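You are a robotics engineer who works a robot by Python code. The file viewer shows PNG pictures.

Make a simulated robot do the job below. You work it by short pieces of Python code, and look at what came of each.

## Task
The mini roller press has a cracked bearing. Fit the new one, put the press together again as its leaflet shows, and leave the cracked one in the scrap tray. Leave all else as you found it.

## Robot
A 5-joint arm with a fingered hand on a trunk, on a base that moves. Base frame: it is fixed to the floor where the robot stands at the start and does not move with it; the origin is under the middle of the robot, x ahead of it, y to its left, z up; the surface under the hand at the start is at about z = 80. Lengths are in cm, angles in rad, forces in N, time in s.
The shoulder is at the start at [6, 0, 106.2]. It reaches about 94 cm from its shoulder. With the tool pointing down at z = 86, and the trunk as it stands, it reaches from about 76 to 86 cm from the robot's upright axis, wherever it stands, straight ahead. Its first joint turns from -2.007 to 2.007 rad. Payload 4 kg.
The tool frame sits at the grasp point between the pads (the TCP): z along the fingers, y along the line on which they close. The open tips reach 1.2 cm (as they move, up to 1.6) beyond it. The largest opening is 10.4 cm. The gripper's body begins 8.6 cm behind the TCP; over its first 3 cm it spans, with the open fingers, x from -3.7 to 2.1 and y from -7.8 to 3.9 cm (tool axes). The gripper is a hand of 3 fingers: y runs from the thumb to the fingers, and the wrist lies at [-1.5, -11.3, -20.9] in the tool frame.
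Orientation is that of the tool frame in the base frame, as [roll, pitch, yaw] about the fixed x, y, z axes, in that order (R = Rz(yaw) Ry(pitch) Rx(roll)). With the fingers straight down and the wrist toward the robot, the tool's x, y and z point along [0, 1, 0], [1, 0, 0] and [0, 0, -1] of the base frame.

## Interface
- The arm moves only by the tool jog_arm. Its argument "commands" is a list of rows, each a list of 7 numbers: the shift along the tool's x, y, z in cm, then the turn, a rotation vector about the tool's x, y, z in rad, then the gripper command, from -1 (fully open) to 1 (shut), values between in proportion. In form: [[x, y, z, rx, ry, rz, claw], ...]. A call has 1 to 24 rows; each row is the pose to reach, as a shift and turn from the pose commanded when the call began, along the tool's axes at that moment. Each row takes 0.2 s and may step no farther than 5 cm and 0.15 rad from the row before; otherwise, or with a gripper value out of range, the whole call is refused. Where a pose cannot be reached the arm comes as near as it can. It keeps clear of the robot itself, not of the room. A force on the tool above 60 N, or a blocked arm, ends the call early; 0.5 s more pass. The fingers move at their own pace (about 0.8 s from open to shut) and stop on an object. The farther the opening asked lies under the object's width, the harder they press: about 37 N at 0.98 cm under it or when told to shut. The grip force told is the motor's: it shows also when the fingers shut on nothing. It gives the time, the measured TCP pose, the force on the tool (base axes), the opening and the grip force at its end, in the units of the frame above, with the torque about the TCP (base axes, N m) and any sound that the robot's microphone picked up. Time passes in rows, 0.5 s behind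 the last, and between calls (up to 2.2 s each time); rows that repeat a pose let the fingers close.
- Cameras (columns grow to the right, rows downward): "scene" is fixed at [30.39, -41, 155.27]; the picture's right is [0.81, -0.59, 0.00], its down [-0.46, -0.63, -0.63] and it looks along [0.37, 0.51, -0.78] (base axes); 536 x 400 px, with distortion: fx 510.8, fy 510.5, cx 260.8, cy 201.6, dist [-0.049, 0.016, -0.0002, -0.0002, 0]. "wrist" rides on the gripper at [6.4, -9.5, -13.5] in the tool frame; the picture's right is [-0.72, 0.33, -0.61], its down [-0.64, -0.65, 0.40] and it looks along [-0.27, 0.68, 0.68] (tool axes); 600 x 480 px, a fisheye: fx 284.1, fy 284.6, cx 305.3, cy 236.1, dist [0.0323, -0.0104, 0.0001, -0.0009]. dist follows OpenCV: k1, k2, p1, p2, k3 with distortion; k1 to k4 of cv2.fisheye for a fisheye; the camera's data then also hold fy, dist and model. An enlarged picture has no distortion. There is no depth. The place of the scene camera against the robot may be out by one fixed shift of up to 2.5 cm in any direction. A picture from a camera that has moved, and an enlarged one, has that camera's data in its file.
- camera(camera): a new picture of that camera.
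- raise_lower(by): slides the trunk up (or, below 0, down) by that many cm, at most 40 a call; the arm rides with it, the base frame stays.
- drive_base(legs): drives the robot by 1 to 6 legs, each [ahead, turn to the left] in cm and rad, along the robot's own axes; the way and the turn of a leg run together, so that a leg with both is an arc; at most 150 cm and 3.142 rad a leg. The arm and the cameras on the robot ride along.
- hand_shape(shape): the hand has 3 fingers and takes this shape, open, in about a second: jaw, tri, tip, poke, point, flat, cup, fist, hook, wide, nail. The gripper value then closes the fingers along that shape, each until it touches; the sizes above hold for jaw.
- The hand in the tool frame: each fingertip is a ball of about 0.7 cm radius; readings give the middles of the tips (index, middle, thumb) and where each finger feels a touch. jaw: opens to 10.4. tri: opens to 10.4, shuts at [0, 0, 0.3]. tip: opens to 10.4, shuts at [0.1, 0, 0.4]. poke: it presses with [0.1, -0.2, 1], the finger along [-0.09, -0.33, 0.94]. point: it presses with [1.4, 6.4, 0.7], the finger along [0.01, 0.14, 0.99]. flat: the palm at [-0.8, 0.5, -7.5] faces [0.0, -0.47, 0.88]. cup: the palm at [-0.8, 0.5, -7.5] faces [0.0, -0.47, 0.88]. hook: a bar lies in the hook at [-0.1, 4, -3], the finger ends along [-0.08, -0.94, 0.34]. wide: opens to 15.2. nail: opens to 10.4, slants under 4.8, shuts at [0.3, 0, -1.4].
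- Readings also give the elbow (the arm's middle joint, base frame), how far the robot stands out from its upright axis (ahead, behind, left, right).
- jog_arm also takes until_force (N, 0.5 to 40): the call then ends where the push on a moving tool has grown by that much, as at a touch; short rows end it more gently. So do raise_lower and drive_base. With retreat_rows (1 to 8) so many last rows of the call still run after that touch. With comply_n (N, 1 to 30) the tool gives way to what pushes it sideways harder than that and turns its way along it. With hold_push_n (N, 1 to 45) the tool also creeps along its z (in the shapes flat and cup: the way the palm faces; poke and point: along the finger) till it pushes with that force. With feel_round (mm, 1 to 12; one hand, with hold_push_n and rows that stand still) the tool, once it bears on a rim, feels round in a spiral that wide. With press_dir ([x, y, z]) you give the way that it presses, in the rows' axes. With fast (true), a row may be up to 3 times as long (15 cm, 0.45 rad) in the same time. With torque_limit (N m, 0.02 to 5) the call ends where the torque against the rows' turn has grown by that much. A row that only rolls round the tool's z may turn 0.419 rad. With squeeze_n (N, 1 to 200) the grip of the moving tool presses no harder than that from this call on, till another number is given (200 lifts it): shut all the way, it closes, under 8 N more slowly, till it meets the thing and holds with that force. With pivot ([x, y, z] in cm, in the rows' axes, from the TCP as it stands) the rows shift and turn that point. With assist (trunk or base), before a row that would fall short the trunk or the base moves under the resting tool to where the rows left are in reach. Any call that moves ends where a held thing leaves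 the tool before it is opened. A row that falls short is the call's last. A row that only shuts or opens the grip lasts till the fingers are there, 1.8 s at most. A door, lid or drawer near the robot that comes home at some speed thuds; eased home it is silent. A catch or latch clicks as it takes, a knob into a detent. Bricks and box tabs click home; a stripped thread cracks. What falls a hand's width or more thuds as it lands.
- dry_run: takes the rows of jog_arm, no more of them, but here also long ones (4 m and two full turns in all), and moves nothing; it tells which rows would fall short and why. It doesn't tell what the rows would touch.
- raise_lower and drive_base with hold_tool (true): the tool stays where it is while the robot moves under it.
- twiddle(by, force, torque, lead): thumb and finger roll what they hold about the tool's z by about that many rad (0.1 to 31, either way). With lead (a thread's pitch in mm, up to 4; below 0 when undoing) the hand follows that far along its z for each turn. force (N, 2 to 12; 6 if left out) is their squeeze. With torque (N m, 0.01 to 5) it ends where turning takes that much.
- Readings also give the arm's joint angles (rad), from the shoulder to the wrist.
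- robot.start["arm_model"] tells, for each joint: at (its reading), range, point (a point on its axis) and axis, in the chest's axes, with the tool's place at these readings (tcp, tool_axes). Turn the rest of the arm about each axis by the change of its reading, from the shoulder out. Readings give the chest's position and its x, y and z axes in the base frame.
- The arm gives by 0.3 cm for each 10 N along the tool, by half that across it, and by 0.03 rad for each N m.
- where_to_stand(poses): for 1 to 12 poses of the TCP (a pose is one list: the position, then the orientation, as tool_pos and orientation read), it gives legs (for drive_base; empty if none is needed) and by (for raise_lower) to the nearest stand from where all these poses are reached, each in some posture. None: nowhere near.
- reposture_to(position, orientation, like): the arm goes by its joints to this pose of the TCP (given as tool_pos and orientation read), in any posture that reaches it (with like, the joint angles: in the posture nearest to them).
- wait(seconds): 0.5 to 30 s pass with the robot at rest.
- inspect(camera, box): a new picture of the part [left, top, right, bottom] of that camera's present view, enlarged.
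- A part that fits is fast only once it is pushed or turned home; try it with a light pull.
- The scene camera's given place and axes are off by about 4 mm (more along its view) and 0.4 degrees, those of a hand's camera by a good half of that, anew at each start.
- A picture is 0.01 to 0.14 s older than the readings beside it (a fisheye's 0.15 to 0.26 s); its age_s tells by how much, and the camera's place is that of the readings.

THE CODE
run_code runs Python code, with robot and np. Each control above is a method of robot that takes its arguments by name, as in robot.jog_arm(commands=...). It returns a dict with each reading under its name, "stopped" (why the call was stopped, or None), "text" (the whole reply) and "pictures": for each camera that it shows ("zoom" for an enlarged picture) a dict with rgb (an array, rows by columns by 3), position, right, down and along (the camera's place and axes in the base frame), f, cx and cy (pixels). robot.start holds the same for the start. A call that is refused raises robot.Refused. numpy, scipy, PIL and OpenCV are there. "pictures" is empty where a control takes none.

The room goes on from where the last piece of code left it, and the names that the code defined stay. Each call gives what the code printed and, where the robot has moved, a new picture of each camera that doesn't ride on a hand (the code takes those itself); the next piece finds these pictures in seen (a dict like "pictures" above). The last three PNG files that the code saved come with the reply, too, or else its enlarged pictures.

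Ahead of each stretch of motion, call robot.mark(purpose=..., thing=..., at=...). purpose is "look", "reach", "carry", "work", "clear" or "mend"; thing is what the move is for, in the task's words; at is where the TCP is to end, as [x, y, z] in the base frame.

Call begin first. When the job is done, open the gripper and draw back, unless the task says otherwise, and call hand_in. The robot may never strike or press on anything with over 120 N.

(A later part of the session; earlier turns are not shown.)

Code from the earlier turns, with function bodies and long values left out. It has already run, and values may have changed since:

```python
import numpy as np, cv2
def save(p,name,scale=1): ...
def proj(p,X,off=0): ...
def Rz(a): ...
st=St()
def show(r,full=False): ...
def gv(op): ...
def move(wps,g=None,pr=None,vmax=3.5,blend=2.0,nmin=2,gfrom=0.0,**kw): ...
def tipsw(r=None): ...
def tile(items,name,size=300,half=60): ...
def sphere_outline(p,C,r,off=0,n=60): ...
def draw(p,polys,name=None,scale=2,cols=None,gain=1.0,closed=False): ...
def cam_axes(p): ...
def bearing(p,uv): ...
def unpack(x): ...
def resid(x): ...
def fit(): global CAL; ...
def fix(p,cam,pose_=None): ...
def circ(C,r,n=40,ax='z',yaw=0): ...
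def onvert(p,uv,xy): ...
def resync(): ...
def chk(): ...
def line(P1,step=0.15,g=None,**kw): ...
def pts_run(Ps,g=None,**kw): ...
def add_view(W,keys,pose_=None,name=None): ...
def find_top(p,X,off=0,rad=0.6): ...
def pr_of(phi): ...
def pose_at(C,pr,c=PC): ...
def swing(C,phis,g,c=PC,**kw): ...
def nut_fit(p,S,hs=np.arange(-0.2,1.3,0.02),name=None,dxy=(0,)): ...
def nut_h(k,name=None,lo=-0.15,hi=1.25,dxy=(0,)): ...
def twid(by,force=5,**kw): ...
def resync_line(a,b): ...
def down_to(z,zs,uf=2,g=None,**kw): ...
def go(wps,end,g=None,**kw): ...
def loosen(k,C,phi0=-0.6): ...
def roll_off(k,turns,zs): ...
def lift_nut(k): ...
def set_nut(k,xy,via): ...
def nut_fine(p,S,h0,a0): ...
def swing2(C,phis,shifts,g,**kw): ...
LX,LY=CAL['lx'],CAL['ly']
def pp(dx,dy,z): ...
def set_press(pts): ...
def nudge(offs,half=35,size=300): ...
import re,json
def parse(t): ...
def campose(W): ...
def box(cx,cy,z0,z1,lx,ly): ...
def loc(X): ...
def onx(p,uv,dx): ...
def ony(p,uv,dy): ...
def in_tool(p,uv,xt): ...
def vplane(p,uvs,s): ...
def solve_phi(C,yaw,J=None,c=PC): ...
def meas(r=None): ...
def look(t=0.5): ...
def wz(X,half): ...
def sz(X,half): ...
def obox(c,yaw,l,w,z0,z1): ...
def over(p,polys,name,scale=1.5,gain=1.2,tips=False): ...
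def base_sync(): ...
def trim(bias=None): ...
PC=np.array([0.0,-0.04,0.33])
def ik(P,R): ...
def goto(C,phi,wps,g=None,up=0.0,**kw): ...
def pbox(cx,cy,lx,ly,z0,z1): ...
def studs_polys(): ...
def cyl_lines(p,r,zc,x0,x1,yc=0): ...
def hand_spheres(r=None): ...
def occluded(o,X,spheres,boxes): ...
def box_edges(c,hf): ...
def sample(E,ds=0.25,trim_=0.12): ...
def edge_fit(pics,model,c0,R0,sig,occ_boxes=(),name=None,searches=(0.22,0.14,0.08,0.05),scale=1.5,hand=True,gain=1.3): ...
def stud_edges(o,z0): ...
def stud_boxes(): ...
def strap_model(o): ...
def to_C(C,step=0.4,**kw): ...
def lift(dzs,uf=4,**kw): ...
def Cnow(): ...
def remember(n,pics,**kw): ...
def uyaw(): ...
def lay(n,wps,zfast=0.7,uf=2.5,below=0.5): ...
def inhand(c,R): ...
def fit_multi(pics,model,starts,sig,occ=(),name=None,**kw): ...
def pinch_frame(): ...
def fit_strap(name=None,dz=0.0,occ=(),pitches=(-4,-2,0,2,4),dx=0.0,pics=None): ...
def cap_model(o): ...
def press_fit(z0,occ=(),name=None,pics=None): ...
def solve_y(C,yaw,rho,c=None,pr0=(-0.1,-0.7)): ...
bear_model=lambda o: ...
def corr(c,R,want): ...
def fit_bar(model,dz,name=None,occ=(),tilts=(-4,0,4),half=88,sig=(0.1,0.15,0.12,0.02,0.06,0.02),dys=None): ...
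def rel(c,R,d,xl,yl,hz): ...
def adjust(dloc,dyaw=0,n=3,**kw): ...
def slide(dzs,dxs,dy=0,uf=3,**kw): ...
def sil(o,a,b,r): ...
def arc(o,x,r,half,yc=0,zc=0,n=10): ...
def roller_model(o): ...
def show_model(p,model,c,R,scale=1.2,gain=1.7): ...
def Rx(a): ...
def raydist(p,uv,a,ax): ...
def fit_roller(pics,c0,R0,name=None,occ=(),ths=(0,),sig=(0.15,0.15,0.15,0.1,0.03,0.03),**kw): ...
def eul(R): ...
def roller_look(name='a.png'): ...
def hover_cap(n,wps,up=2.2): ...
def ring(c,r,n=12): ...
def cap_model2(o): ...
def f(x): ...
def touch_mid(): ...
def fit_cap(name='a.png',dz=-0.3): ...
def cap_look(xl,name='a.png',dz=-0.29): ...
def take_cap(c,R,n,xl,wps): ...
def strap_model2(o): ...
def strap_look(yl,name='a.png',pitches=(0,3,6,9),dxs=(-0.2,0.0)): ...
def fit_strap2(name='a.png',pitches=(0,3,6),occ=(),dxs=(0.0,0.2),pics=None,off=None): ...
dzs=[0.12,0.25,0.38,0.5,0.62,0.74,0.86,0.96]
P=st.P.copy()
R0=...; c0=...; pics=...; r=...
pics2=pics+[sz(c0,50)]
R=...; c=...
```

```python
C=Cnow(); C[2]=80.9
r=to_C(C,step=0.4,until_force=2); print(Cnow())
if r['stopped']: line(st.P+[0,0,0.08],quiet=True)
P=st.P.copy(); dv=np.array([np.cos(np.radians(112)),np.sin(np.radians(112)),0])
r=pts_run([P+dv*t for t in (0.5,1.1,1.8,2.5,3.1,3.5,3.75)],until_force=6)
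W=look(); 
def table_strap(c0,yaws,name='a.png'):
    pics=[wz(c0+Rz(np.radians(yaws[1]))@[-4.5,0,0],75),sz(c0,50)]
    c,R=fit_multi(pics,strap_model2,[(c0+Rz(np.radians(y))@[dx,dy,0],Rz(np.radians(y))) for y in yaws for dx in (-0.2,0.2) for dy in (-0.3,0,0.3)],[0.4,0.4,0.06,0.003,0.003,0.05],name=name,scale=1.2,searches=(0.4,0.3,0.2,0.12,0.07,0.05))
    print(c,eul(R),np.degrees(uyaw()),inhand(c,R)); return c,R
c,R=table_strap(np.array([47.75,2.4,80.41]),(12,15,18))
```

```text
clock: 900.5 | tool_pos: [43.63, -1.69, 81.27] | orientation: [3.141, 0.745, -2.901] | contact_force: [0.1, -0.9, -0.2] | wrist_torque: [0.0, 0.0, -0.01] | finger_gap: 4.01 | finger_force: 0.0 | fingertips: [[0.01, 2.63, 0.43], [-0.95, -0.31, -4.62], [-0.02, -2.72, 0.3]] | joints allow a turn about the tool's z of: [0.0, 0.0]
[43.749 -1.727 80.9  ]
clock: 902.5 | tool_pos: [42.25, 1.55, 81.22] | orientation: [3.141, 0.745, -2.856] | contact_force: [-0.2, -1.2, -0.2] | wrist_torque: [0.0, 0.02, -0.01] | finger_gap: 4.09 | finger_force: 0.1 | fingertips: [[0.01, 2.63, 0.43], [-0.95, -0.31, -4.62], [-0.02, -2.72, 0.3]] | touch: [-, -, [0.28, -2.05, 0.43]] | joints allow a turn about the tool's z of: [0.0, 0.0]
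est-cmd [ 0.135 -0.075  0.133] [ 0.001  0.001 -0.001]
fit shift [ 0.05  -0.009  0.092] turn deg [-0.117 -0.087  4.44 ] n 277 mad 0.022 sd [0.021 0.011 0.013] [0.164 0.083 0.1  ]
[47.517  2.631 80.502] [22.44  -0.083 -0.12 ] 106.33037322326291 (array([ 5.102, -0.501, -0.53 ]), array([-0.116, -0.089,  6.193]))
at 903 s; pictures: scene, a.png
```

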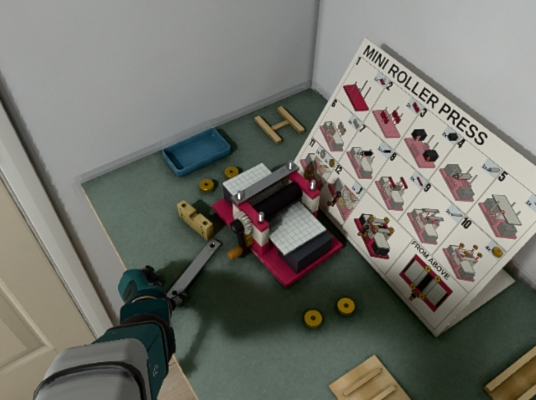

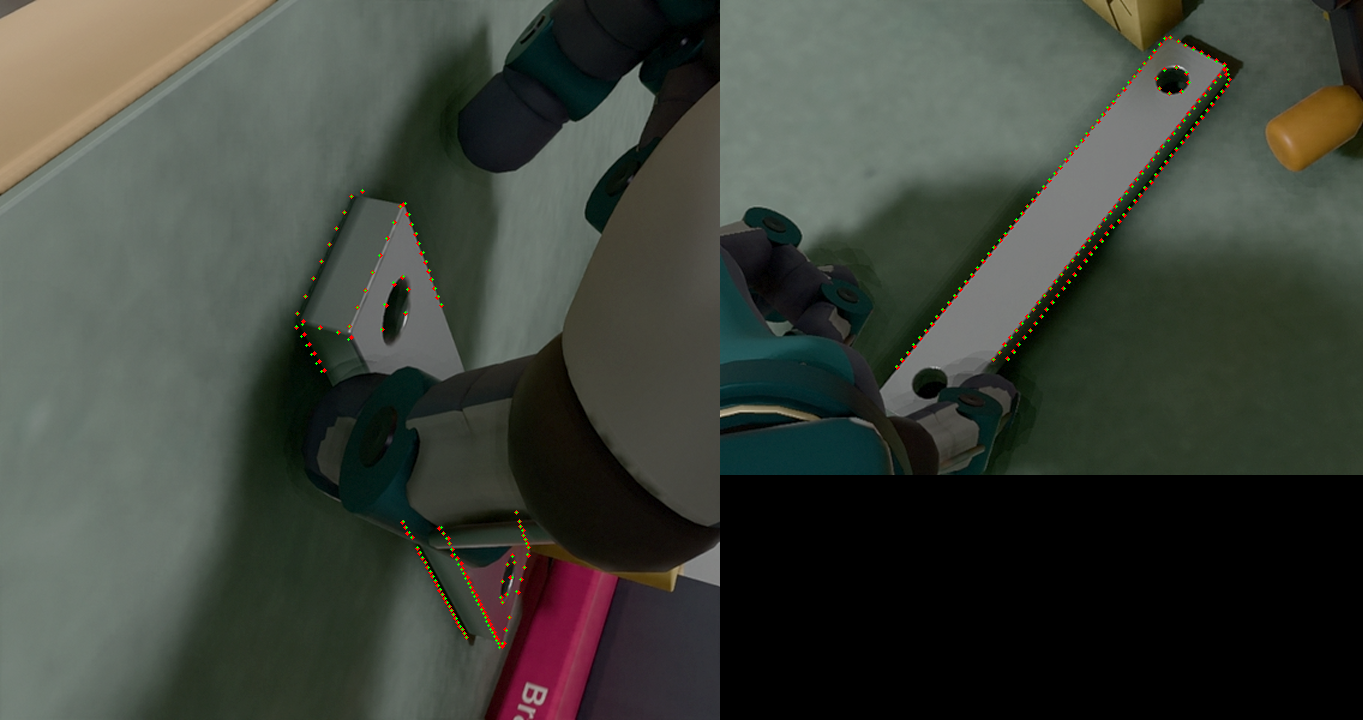

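```python
P=st.P.copy(); dv=np.array([np.cos(np.radians(108)),np.sin(np.radians(108)),0])
r=pts_run([P+dv*t for t in (0.4,0.9,1.3,1.5)],until_force=6,quiet=True)
cE=np.array([47.2,3.42,80.41]); RE=Rz(np.radians(15.4))
C=cE.copy(); C[2]=81.0; C-= [0.1,0,0]
robot.mark(purpose='reach',thing='fallen steel strap',at=list(C))
Cm=cE+RE@[-4.2,0,0]; Cm[2]=81.05
r=goto(C,np.radians(43.5),[pose_at(Cm,st.pr,PC)[0]],g=gv(3.3),gfrom=0.3,blend=0.6,vmax=1.0)
W=look(); c,R=table_strap(cE,(13,15.4,18))
```

```text
clock: 906.4 | tool_pos: [46.92, 3.43, 81.26] | orientation: [-3.137, 0.796, -2.874] | contact_force: [-0.5, 1.2, -0.1] | wrist_torque: [-0.02, 0.0, 0.0] | finger_gap: 3.38 | finger_force: 0.1 | fingertips: [[0.03, 2.24, 0.41], [-0.89, -0.41, -4.65], [-0.04, -2.33, 0.25]] | joints allow a turn about the tool's z of: [0.0, 0.0]
est-cmd [0.094 0.056 0.161] [-0.003  0.002 -0.002]
fit shift [-0.131  0.272  0.09 ] turn deg [-0.095 -0.051  3.838] n 215 mad 0.010 sd [0.02  0.02  0.019] [0.162 0.117 0.148]
[47.207  3.701 80.5  ] [16.838 -0.048 -0.097] 105.10516719944758 (array([ 0.071,  0.215, -0.66 ]), array([-0.096, -0.049,  1.834]))
at 907 s; pictures: scene, a.png
```

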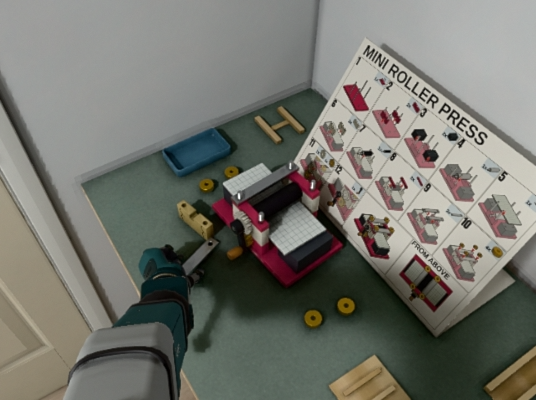

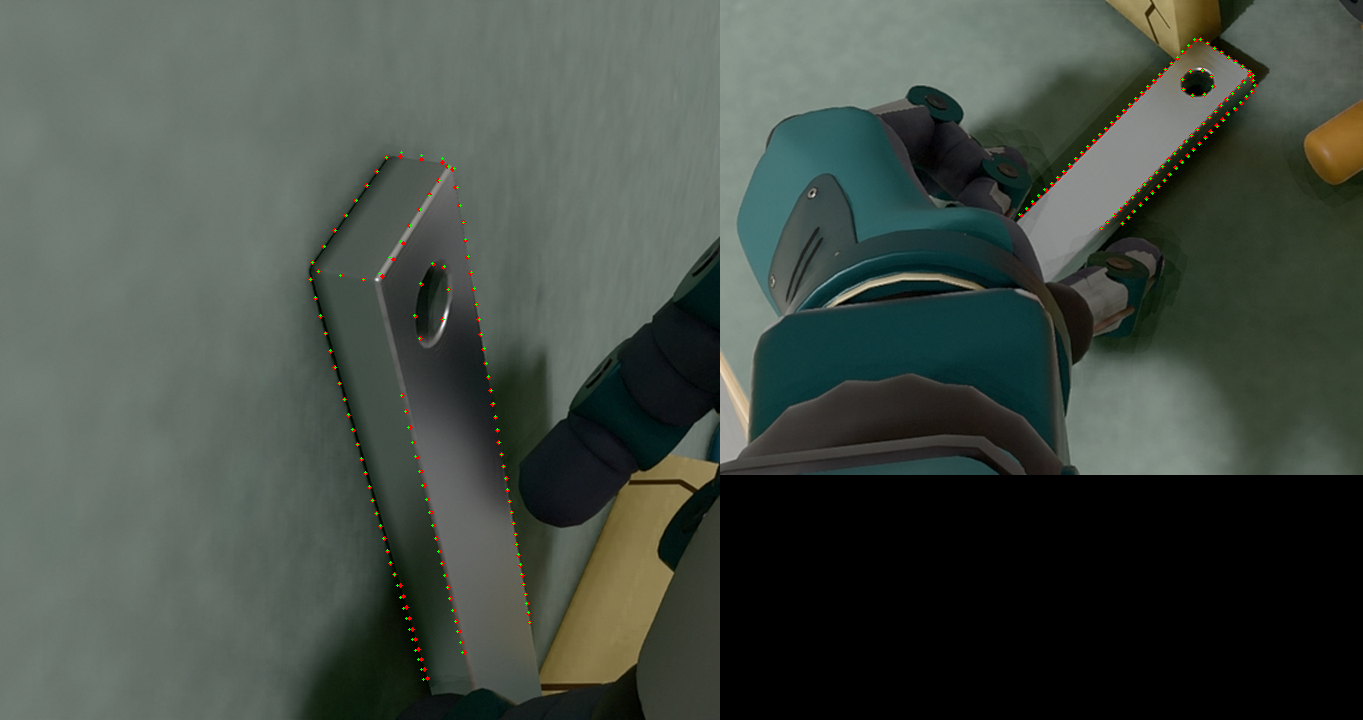

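```python
ps_=sz([61,-17.7,81.5],45); 
def nut_top(p,xy,z=81.5):
    im=p['rgb'].astype(float); best=None
    g=cv2.GaussianBlur(np.sqrt(im).astype(np.float32),(0,0),1.0); gx=cv2.Sobel(g,cv2.CV_32F,1,0); gy=cv2.Sobel(g,cv2.CV_32F,0,1)
    an=np.linspace(0,2*np.pi,48,endpoint=False); e=np.stack([np.cos(an),np.sin(an),0*an],1)
    def sc(x,y):
        s=0
        for rr,wt in ((1.37,1),(0.42,0.6)):
            uv=proj(p,np.array([x,y,z])+rr*e); n=proj(p,np.array([x,y,z])+(rr+0.1)*e)-uv; n/=np.linalg.norm(n,axis=1)[:,None]; q=uv.astype(np.float32)
            v=cv2.remap(gx,q[None,:,0],q[None,:,1],cv2.INTER_LINEAR)[0]*n[:,0:1]+cv2.remap(gy,q[None,:,0],q[None,:,1],cv2.INTER_LINEAR)[0]*n[:,1:2]
            s+=wt*np.sqrt(np.linalg.norm(v,axis=1)).mean()
        return s
    x,y=xy
    for span,stp in ((0.6,0.06),(0.08,0.015)):
        _,x,y=max((sc(x+a,y+b),x+a,y+b) for a in np.arange(-span,span+1e-6,stp) for b in np.arange(-span,span+1e-6,stp))
    return np.array([x,y,z])
N1=nut_top(ps_,(58.1,-16.9)); N2=nut_top(ps_,(63.9,-18.45)); print(N1,N2)
over(ps_,[circ(N1,1.37),circ(N2,1.37)],'b.png',1.2,1.3)
Cr=(N1+N2)/2; Cr[2]=82.3; Cr[:2]+=[-0.1,0]
C=corr(c,R,[0.02,0.04,-0.48]); print(C,Cr)
r=to_C(C,step=0.2,g=gv(2.6),until_force=3,quiet=True)
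r=down_to(st.P[2]-0.75,st.P[2],uf=6.5); print(Cnow())
r=pts_run([st.P]*3,g=1.0,squeeze_n=14)
robot.mark(purpose='carry',thing='fallen steel strap',at=list(Cr))
P=st.P.copy(); r=pts_run([P+[0,0,dz] for dz in (0.4,0.9)])
W=look(0); c,R=fit_strap2('a.png',pitches=(-3,0,3),off=[0,0.02,-0.35],dxs=(-0.1,0.1)); o,a=inhand(c,R)
if r['finger_gap']>1.0 and o[2]>-0.56:
    Pr=pose_at(Cr,st.pr,PC)[0]
    r=move([P+[-2.6,-1.0,1.6],[45,-8,P[2]+2.6],[50,-16.5,P[2]+3.0],Pr+[0,0,1.3],Pr+[0,0,0.25]],blend=2.5,vmax=3.5)
    r=down_to(Pr[2]-0.6,Pr[2]+0.25,uf=3); print(Cnow())
else:
    r=down_to(P[2]+0.2,P[2]+0.6,uf=3)
W=look(); save(W,'w.png',1.4)
```

```text
[ 58.005 -17.055  81.5  ] [ 63.82  -18.515  81.5  ]
[47.104  3.602 80.82 ] [ 60.812 -17.785  82.3  ]
clock: 909.4 | tool_pos: [46.86, 3.45, 81.02] | orientation: [3.138, 0.799, -2.88] | contact_force: [0.4, 0.0, 1.4] | wrist_torque: [0.02, 0.0, 0.04] | finger_gap: 2.53 | finger_force: 0.1 | fingertips: [[-0.04, 2.03, 0.38], [-0.93, -0.4, -4.69], [0.04, -2.04, 0.32]] | touch: [[0.28, 2.17, 1.36], -, [0.27, -2.4, 1.22]] | joints allow a turn about the tool's z of: [0.0, 0.0] | stopped in row 5: the force on the tool changed by as much as was asked; the commanded pose now lies on the row's line, as far along as the tool got
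[47.104  3.602 80.858]
clock: 910.7 | tool_pos: [46.85, 3.47, 81.04] | orientation: [3.136, 0.799, -2.882] | contact_force: [1.1, -0.2, 2.1] | mean force: [0.01, -0.24, 1.7] | wrist_torque: [0.06, -0.03, 0.0] | finger_gap: 1.7 | finger_force: 9.4 | fingertips: [[0.16, 1.45, 0.41], [-0.84, -0.3, -5.15], [0.06, -1.45, 0.33]] | touch: [[0.03, 1.18, 0.45], -, [0.09, -0.88, 0.41]] | joints allow a turn about the tool's z of: [0.0, 0.0]
clock: 911.9 | tool_pos: [46.86, 3.53, 81.89] | orientation: [3.138, 0.797, -2.88] | contact_force: [-0.1, 0.7, -0.5] | wrist_torque: [0.01, -0.02, -0.02] | finger_gap: 1.47 | finger_force: 9.6 | fingertips: [[0.2, 0.72, 0.12], [-0.85, -0.18, -5.98], [0.12, -0.54, 0.0]] | joints allow a turn about the tool's z of: [0.0, 0.0] | stopped in row 2: the held thing left the tool; the commanded pose is now the measured one
est-cmd [0.073 0.039 0.045] [ 0.002 -0.001 -0.001]
fit shift [ 0.005  0.032 -0.017] turn deg [-2.764  0.712  3.447] n 85 mad 0.015 sd [0.07  0.051 0.032] [0.738 0.202 0.333]
in hand [-0.095  0.051 -0.368] [-5.144 -2.216  3.299] clock 911.9
clock: 915.8 | tool_pos: [60.55, -17.84, 82.79] | orientation: [3.141, 0.792, 3.049] | contact_force: [0.3, -0.1, 0.4] | wrist_torque: [-0.01, -0.01, -0.04] | finger_gap: 0.0 | finger_force: 13.9 | fingertips: [[0.01, 0.37, 0.34], [-0.83, -0.24, -5.81], [-0.12, -0.28, 0.35]] | joints allow a turn about the tool's z of: [0.0, 0.0]
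clock: 917.5 | tool_pos: [60.52, -17.69, 81.97] | orientation: [3.141, 0.792, 3.049] | contact_force: [0.3, -0.3, 0.2] | wrist_torque: [0.02, 0.05, -0.01] | finger_gap: 0.0 | finger_force: 14.0 | fingertips: [[0.01, 0.37, 0.34], [-0.83, -0.24, -5.81], [-0.12, -0.28, 0.35]] | joints allow a turn about the tool's z of: [0.0, 0.0]
[ 60.812 -17.785  81.7  ]
est-cmd [0.037 0.056 0.05 ] [ 0.002  0.004 -0.004]
at 918 s; pictures: scene, b.png, a.png, w.png
```

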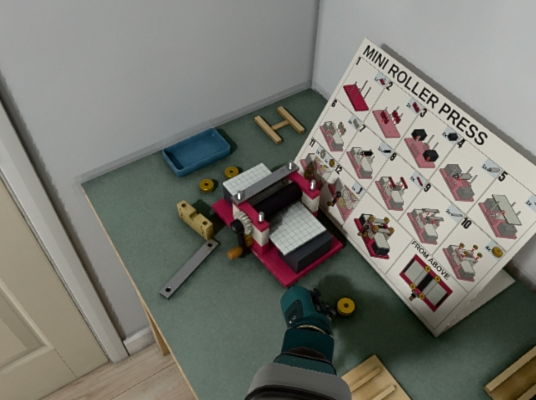

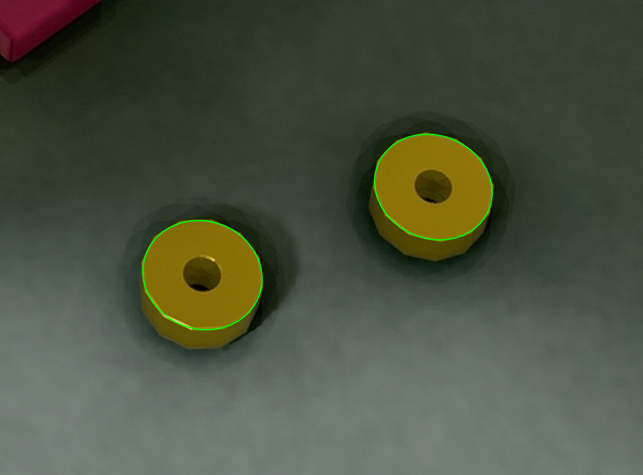

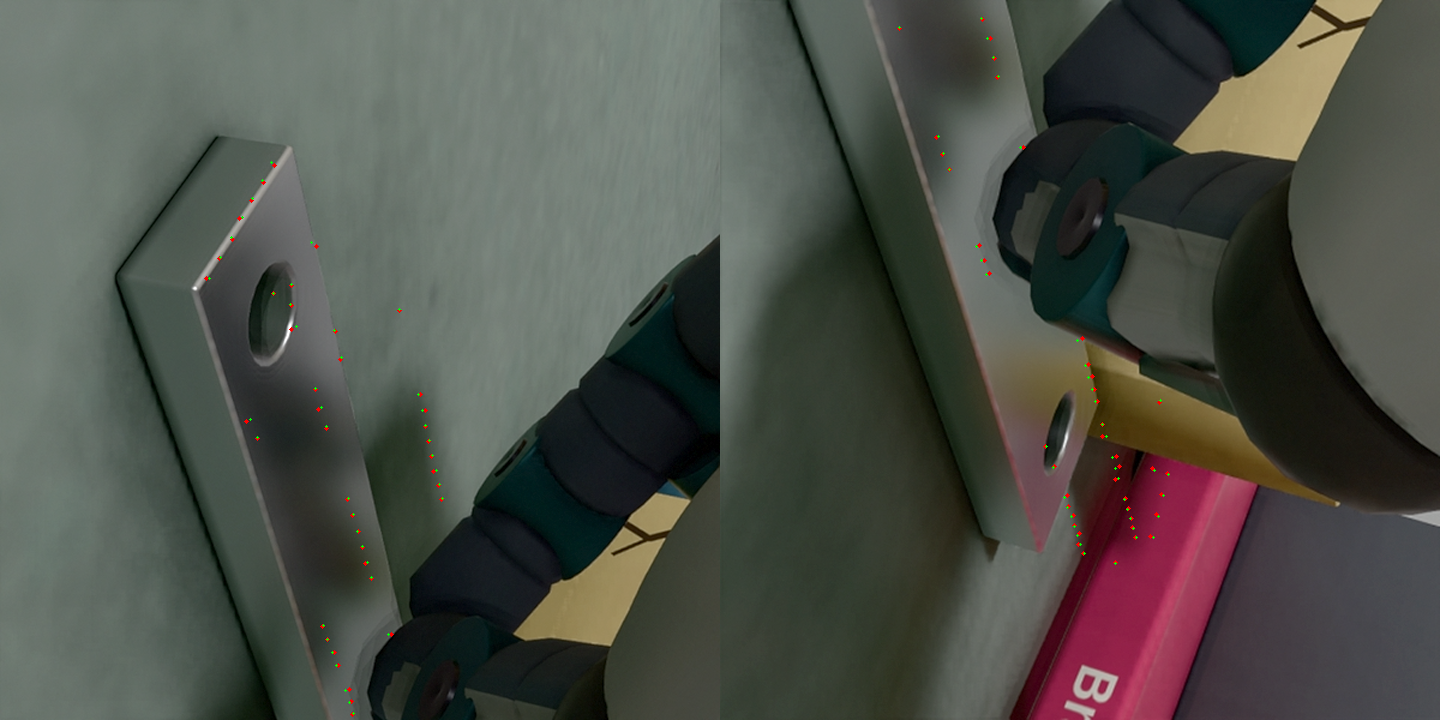

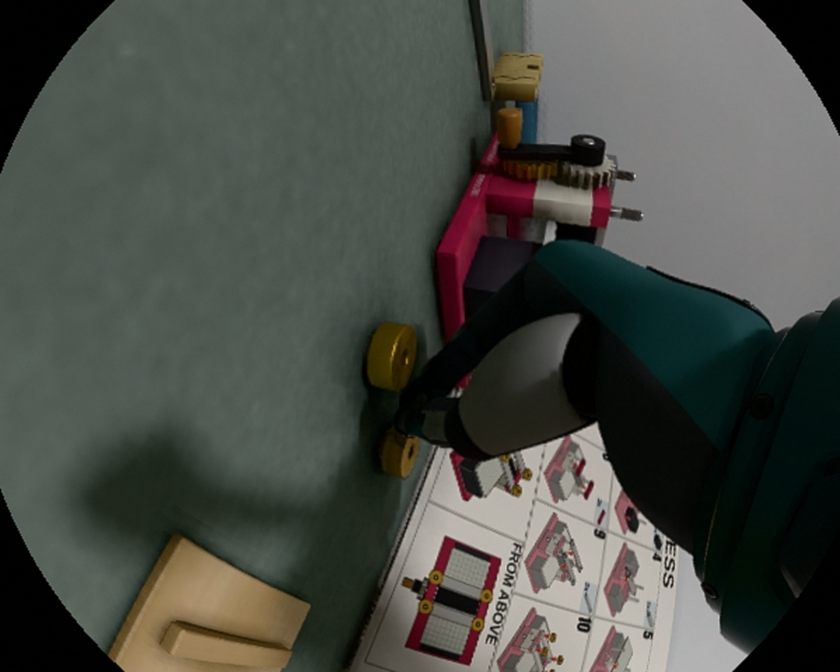

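```python
robot.mark(purpose='mend',thing='fallen steel strap',at=[47.2,3.6,81])
P=st.P.copy()
r=move([P+[0,0,4],[52,-14,89],[46.9,0,88],pose_at([47.15,3.6,85.0],st.pr,PC)[0]],blend=2.5,vmax=3.5,quiet=True)
r=robot.hand_shape(shape='nail'); st.last=r; st.g=-1.0
r=to_C([47.15,3.6,82.6],step=0.6,g=gv(3.1))
W=look(); show(st.last)
c,R=table_strap(np.array([47.2,3.7,80.45]),(14,17,20))
p=wz(Cnow()+[0,0,0.8],55); over(p,[],'b.png',1.5,2.0,tips=True)
p=sz(Cnow(),35); over(p,[],'c.png',1.5,2.0);
```

```text
clock: 923.4 | tool_pos: [46.93, 3.59, 82.76] | orientation: [3.14, 0.795, -2.88] | contact_force: [-0.6, -0.4, -0.6] | wrist_torque: [-0.01, 0.0, 0.01] | finger_gap: 3.58 | finger_force: 1.1 | fingertips: [[0.19, 2.41, -1.41], [-0.84, -0.42, -4.69], [0.19, -2.43, -1.54]] | joints allow a turn about the tool's z of: [0.0, 0.0]
est-cmd [0.048 0.047 0.072] [ 0.001  0.001 -0.002]
clock: 923.9 | tool_pos: [46.92, 3.6, 82.78] | orientation: [3.14, 0.795, -2.88] | contact_force: [-0.2, 0.0, 0.2] | mean force: [-0.38, -0.16, 0.02] | wrist_torque: [0.0, -0.03, -0.01] | finger_gap: 3.1 | finger_force: 0.2 | fingertips: [[0.2, 2.24, -1.45], [-0.84, -0.42, -4.69], [0.21, -2.41, -1.53]]
fit shift [-0.393 -0.517  0.027] turn deg [-0.06  -0.165  3.943] n 217 mad 0.010 sd [0.022 0.021 0.022] [0.163 0.116 0.129]
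[47.066  3.443 80.477] [17.943 -0.163 -0.066] 105.1382235049658 (array([-0.18 , -0.163, -2.195]), array([-0.062, -0.165,  2.926]))
at 924 s; pictures: scene, a.png, b.png, c.png
```

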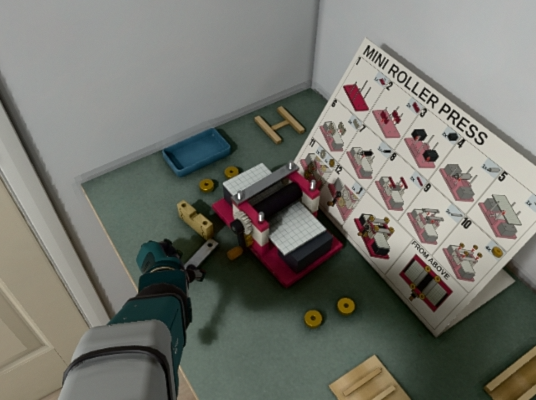

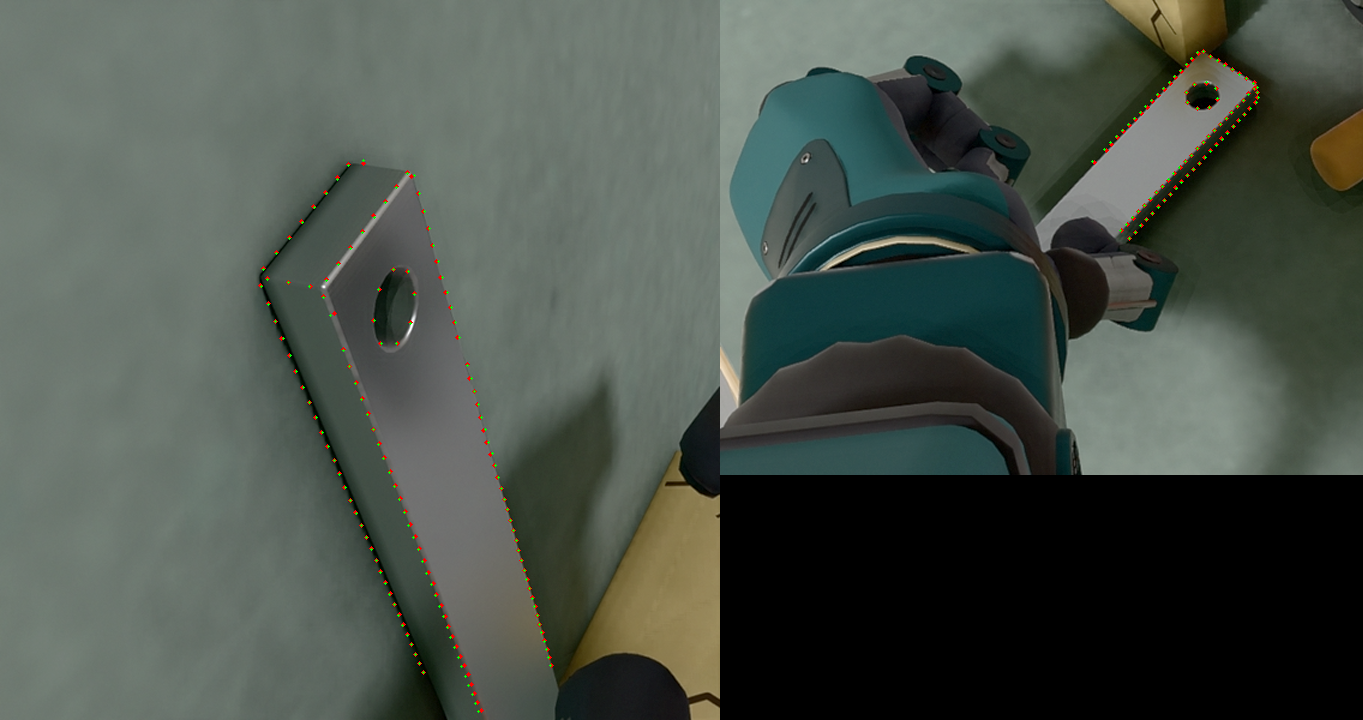

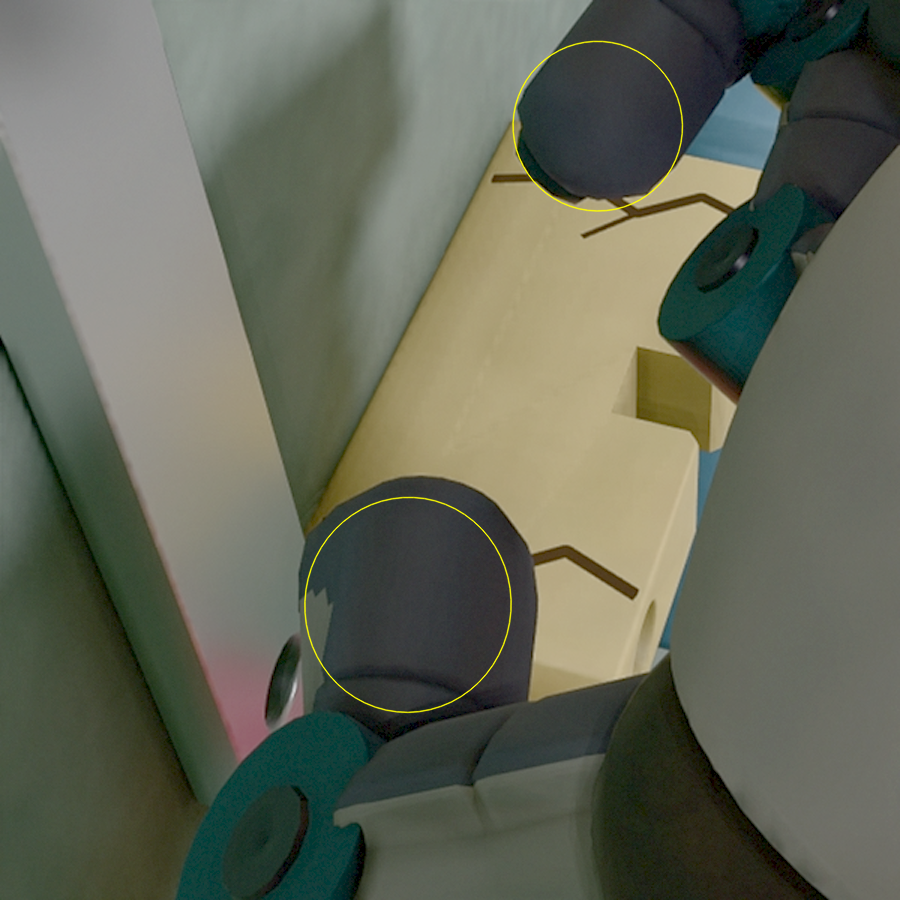

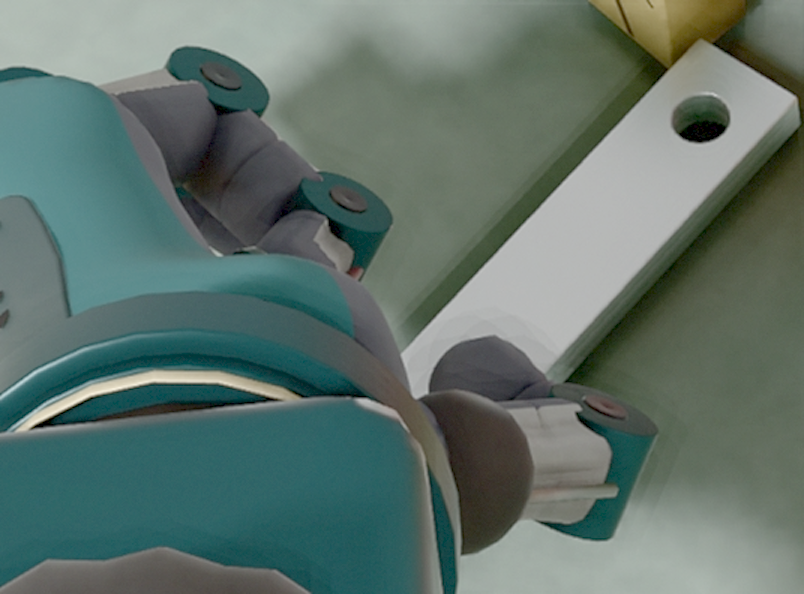

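```python
PCN=np.array([0.2,-0.07,-1.49])
e=st.PW[0]-st.P
Cn=np.r_[c[:2],81.3]-np.r_[e[:2],0]
Pn,Rn=pose_at(Cn,st.pr,PCN); P0=st.P.copy(); print(Pn,ik(Pn,Rn)[:2])
Pa=np.r_[Pn[:2],Pn[2]+1.2]
r=pts_run([(P0+Pa)/2,Pa,Pn+[0,0,0.7],Pn+[0,0,0.3],Pn],until_force=2.5)
dn=lambda: list(map(float,st.R.T@[0,0,-1.]))
r=pts_run([st.P]*5,hold_push_n=3,press_dir=dn())
print('tips z',(np.array(st.last['fingertips'])@meas()[1].T+meas()[0])[[0,2]])
r=pts_run([st.P]*5,g=1.0,hold_push_n=3,press_dir=dn(),squeeze_n=5)
print('tips z',(np.array(st.last['fingertips'])@meas()[1].T+meas()[0])[[0,2]])
W=look(0); p=wz(Cn,60); over(p,[],'b.png',1.5,2.0,tips=True);
```

```text
[48.169  3.762 80.402] (array([-0.725,  0.985,  1.498, -0.319, -1.038]), np.float64(0.0006459780620354039))
clock: 925.5 | tool_pos: [48.4, 3.65, 80.37] | orientation: [-3.139, 0.796, -2.887] | contact_force: [-0.1, 0.4, -0.5] | wrist_torque: [0.02, -0.02, -0.03] | finger_gap: 3.1 | finger_force: 0.1 | fingertips: [[0.16, 2.25, -1.36], [-0.84, -0.42, -4.69], [0.21, -2.41, -1.53]] | joints allow a turn about the tool's z of: [0.0, 0.0]
clock: 926.7 | tool_pos: [48.25, 3.84, 79.96] | orientation: [-3.141, 0.796, -2.889] | contact_force: [-0.8, 0.6, 3.3] | mean force: [-0.24, 0.02, 0.05] | wrist_torque: [0.02, 0.04, -0.03] | finger_gap: 3.16 | finger_force: 0.0 | fingertips: [[0.16, 2.25, -1.36], [-0.84, -0.42, -4.69], [0.21, -2.41, -1.53]] | touch: [[0.53, 2.02, -0.71], -, [0.64, -1.81, -0.89]] | joints allow a turn about the tool's z of: [0.0, 0.0]
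tips z [[46.635  5.731 80.784]
 [47.643  1.179 80.869]]
clock: 928.2 | tool_pos: [48.23, 3.9, 79.91] | orientation: [3.137, 0.797, -2.895] | contact_force: [1.5, 0.4, 3.7] | mean force: [0.46, 1.25, 3.34] | wrist_torque: [0.02, 0.08, 0.02] | finger_gap: 1.79 | finger_force: 4.6 | fingertips: [[0.32, 1.38, -1.4], [-0.77, -0.42, -5.04], [0.19, -1.8, -1.63]] | touch: [[0.45, 0.83, -0.91], -, [0.42, -1.2, -1.5]] | joints allow a turn about the tool's z of: [0.0, 0.0]
tips z [[46.713  4.91  80.733]
 [47.428  1.81  80.976]]
est-cmd [0.038 0.011 0.058] [ 0.003  0.    -0.   ]
at 928 s; pictures: scene, b.png
```

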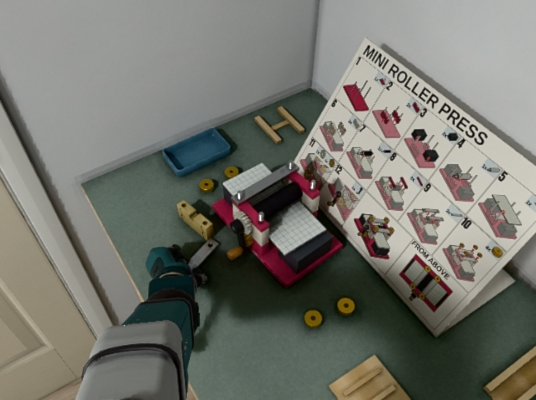

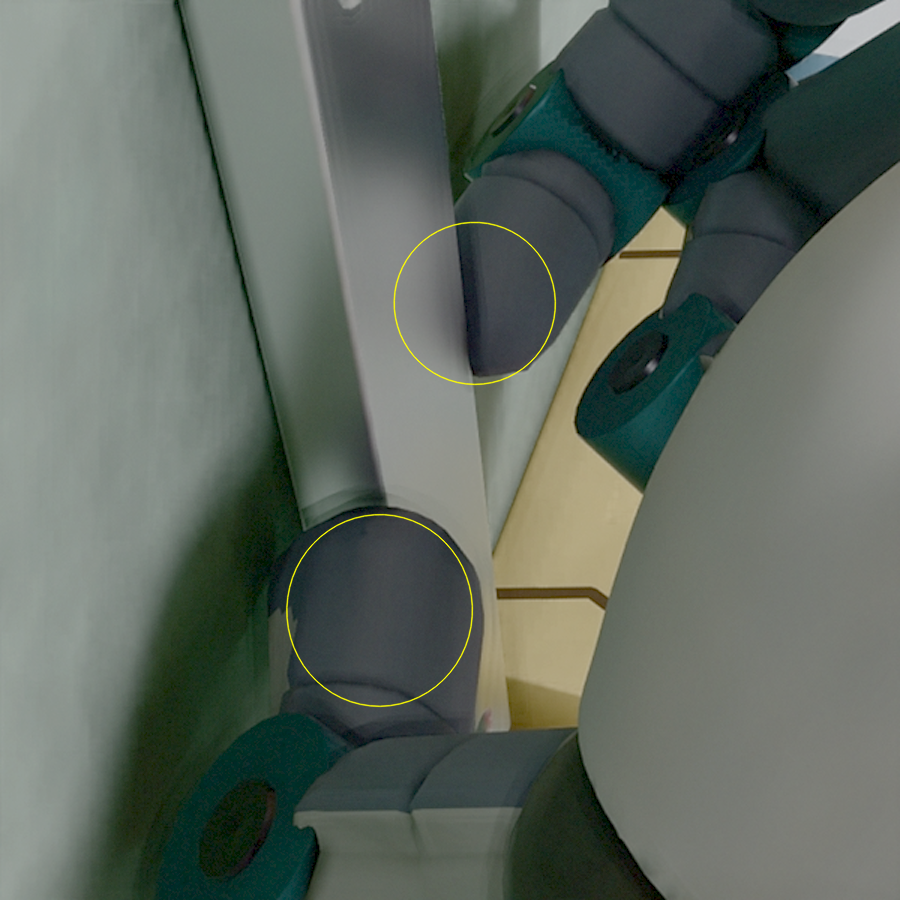

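```python
def held(r): return (not r['stopped']) and r['finger_gap']>1.2 and touch_mid() is not None
robot.mark(purpose='carry',thing='fallen steel strap',at=list(Cr))
P=st.P.copy(); r=pts_run([P+[0,0,dz] for dz in (0.5,1.0,1.0,1.0)])
W=look(0); p=wz(Cn+[-1.5,0,1],85); over(p,[],'b.png',1.5,2.0,tips=True)
ok=held(r) and r['mean force'][2]<-0.6; print(ok)
if ok:
    Pr=pose_at(Cr+[0.1,0,0.05],st.pr,PCN)[0]
    r=move([P+[-2.6,-1.0,1.7],[46,-8,P[2]+2.7],[51,-16.5,P[2]+3.1],Pr+[0,0,1.4],Pr+[0,0,0.5]],blend=2.5,vmax=3.3)
    if held(r):
        r=down_to(Pr[2]-0.5,Pr[2]+0.3,uf=3); print(st.P+st.R@PCN)
W=look(); save(W,'w.png',1.4)
```

```text
clock: 929.6 | tool_pos: [48.32, 3.84, 80.75] | orientation: [-3.141, 0.797, -2.891] | contact_force: [1.2, 0.7, 0.5] | mean force: [-0.12, 0.19, -0.09] | wrist_torque: [-0.02, 0.0, -0.01] | finger_gap: 1.01 | finger_force: 3.4 | fingertips: [[0.41, 0.93, -1.36], [-0.74, -0.35, -5.31], [0.28, -1.48, -1.65]] | joints allow a turn about the tool's z of: [0.0, 0.0] | stopped in row 4: the held thing left the tool; the commanded pose is now the measured one
est-cmd [0.027 0.02  0.012] [ 0.001 -0.001  0.001]
False
est-cmd [0.027 0.028 0.029] [ 0.001 -0.001  0.001]
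at 930 s; pictures: scene, b.png, w.png
```

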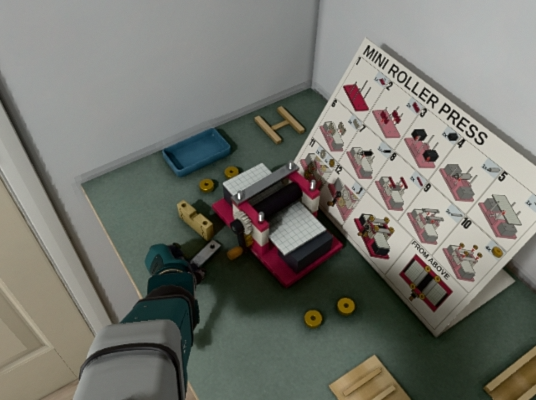

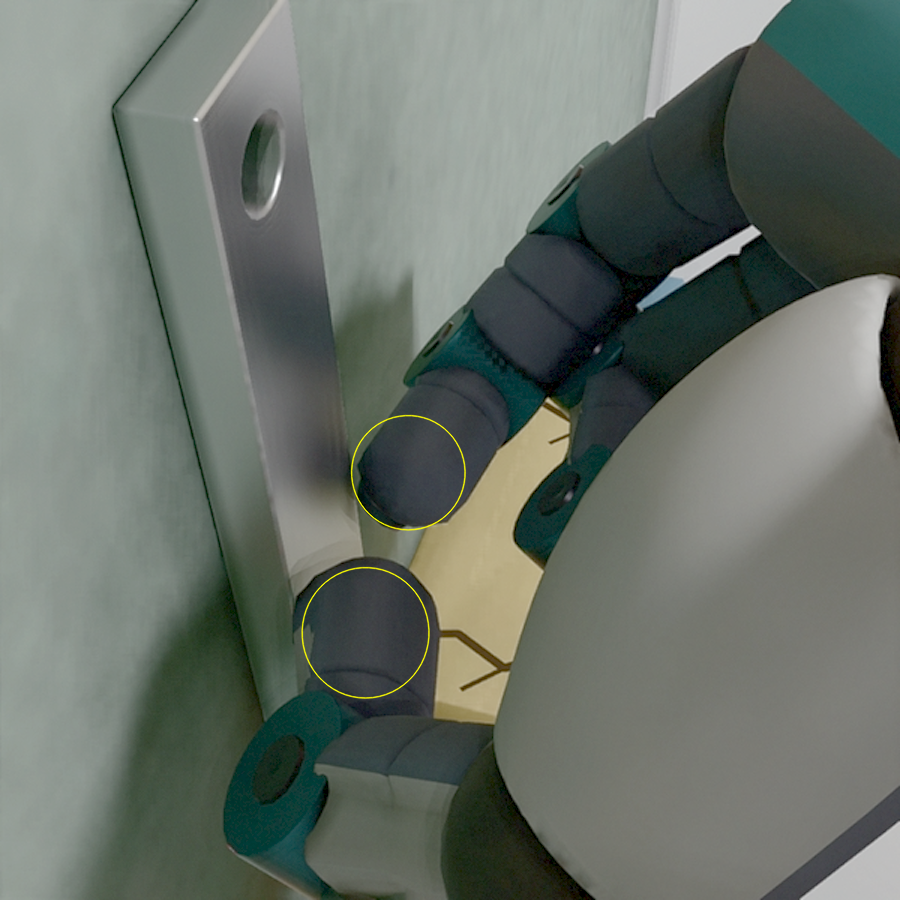

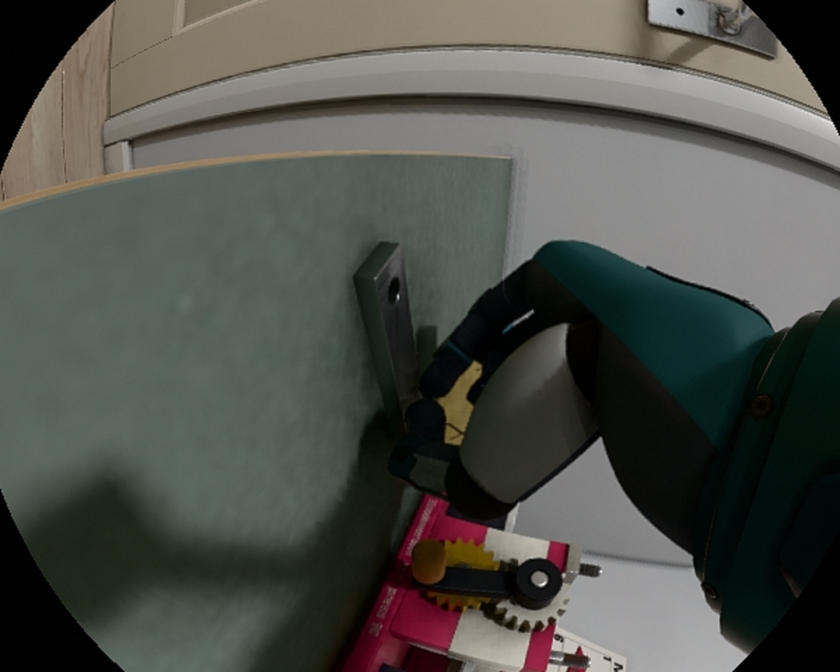

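```python
W=look(0); print(st.last['fingertips'],st.last['finger_gap'])
c,R=table_strap(np.array([47.1,3.45,80.45]),(14,17,20))
yw=eul(R)[0]
for rho in (0,-2.5,-3.5,-5):
  for dy_ in (0,-2):
    Cn=np.r_[c[:2],80.8]; pr_,P_,R_=solve_y(Cn,np.radians(90+yw+dy_),np.radians(rho),np.array([0.25,-0.15,-1.5]),pr0=st.pr)
    T=np.array([[0.25,1.4,-1.38],[0.22,-1.75,-1.63]])@R_.T+P_
    print(rho,dy_,np.round(pr_,3),'tilt',np.degrees(np.arccos(-R_[2,2])).round(1),'tips z',T[:,2],'cam',P_+R_@[6.4,-9.5,-13.5],ik(P_,R_)[1].round(3))
```

```text
est-cmd [0.027 0.028 0.029] [ 0.001 -0.001  0.001]
[[0.43, 0.59, -1.39], [-0.93, -0.43, -5.21], [0.35, -1.22, -1.64]] 0.34
fit shift [-0.264 -0.002  0.042] turn deg [-0.069  0.033 -4.582] n 187 mad 0.008 sd [0.022 0.021 0.022] [0.164 0.124 0.154]
[47.143  3.144 80.492] [15.418  0.031 -0.07 ] 104.2785057494871 (array([-1.541, -0.351, -0.108]), array([-0.07 ,  0.03 ,  1.101]))
0 0 [-0.363 -1.076] tilt 48.1 tips z [80.72  80.909] cam [37.056 -9.337 84.225] 0.0
0 -2 [-0.316 -1.017] tilt 44.3 tips z [80.714 80.914] cam [36.882 -8.917 85.102] 0.001
-2.5 0 [-0.423 -1.075] tilt 50.6 tips z [80.791 80.836] cam [36.962 -9.484 83.275] 0.001
-2.5 -2 [-0.374 -1.016] tilt 46.5 tips z [80.785 80.841] cam [36.766 -9.106 84.192] 0.0
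-3.5 0 [-0.446 -1.073] tilt 51.5 tips z [80.82  80.807] cam [36.929 -9.524 82.908] 0.001
-3.5 -2 [-0.397 -1.015] tilt 47.4 tips z [80.813 80.812] cam [36.724 -9.163 83.837] 0.0
-5 0 [-0.48 -1.07] tilt 52.8 tips z [80.863 80.763] cam [36.883 -9.565 82.372] 0.002
-5 -2 [-0.43  -1.012] tilt 48.7 tips z [80.856 80.769] cam [36.665 -9.231 83.315] 0.001
at 930 s; pictures: a.png
```

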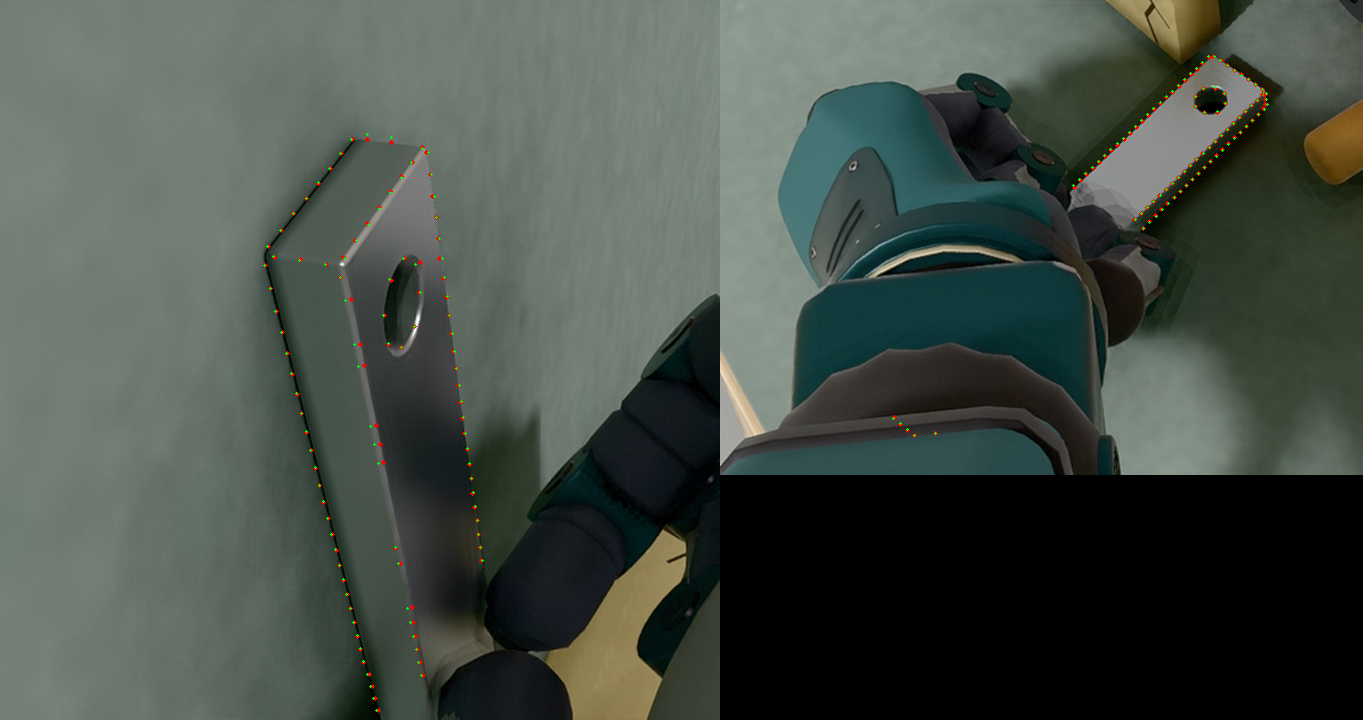

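```python
robot.mark(purpose='mend',thing='fallen steel strap',at=[48.3,3.5,80])
PCN=np.array([0.22,-0.18,-1.5]); e=st.PW[0]-st.P
Cn=np.r_[c[:2]-[0.08,0.03],81.7]; prN,Pn,Rn=solve_y(Cn,np.radians(90+yw-1.5),np.radians(-4),PCN,pr0=st.pr)
r=move([Pn+[0,0,0.2]],g=gv(3.1),pr=prN,vmax=0.2,nmin=4)
r=pts_run([Pn,Pn+[0,0,-0.3],Pn+[0,0,-0.55]],until_force=2.5,quiet=True)
def tipsz():
    P_,R_=meas(); T=np.array(st.last['fingertips']); print('tips',(T@R_.T+P_)[[0,2]].round(2).tolist())
    m=[l for l in st.last['text'].split('\n') if l.startswith('touch')]
    if m: print('touch',[(np.array(eval(s))@R_.T+P_).round(2).tolist() for s in re.findall(r'\[-?[\d.]+, -?[\d.]+, -?[\d.]+\]',m[0])])
r=pts_run([st.P]*5,hold_push_n=5,press_dir=dn()); tipsz()
r=pts_run([st.P]*6,g=1.0,hold_push_n=5,press_dir=dn(),squeeze_n=9); tipsz()
W=look(0); p=wz(Cn-[0,0,0.8],60); over(p,[],'b.png',1.5,2.0,tips=True);
```

```text
clock: 931.6 | tool_pos: [48.21, 3.72, 80.95] | orientation: [3.035, 0.844, -2.976] | contact_force: [0.2, -0.2, 0.0] | wrist_torque: [-0.01, 0.03, 0.0] | finger_gap: 3.2 | finger_force: 0.1 | fingertips: [[0.23, 2.25, -1.41], [-0.9, -0.46, -4.76], [0.27, -2.33, -1.5]] | joints allow a turn about the tool's z of: [0.0, 0.0]
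clock: 933.7 | tool_pos: [48.14, 3.5, 80.14] | orientation: [3.038, 0.845, -2.975] | contact_force: [-1.7, -0.3, 4.7] | mean force: [-0.75, -0.7, 2.6] | wrist_torque: [-0.13, 0.03, -0.07] | finger_gap: 3.09 | finger_force: 0.1 | fingertips: [[0.23, 2.25, -1.41], [-0.9, -0.46, -4.76], [0.16, -2.31, -1.63]] | touch: [-, -, [0.62, -2.45, -0.83]] | joints allow a turn about the tool's z of: [0.0, 0.0]
tips [[46.44, 5.37, 81.0], [47.43, 0.91, 80.88]]
touch [[47.73, 0.9, 80.0]]
clock: 936.1 | tool_pos: [48.14, 3.48, 80.13] | orientation: [3.036, 0.846, -2.977] | contact_force: [-0.3, -2.6, 5.0] | mean force: [0.45, -2.79, 5.09] | wrist_torque: [-0.06, 0.06, 0.05] | finger_gap: 1.5 | finger_force: 8.9 | fingertips: [[0.26, 1.43, -1.34], [-0.8, -0.45, -5.84], [0.13, -1.69, -1.43]] | touch: [[0.03, 0.9, -1.0], -, [0.11, -1.11, -0.99]] | joints allow a turn about the tool's z of: [0.0, 0.0]
tips [[46.67, 4.57, 80.87], [47.44, 1.54, 80.81]]
touch [[47.19, 4.16, 80.78], [47.63, 2.2, 80.57]]
est-cmd [0.042 0.057 0.05 ] [-0.001 -0.     0.   ]
at 936 s; pictures: scene, b.png
```

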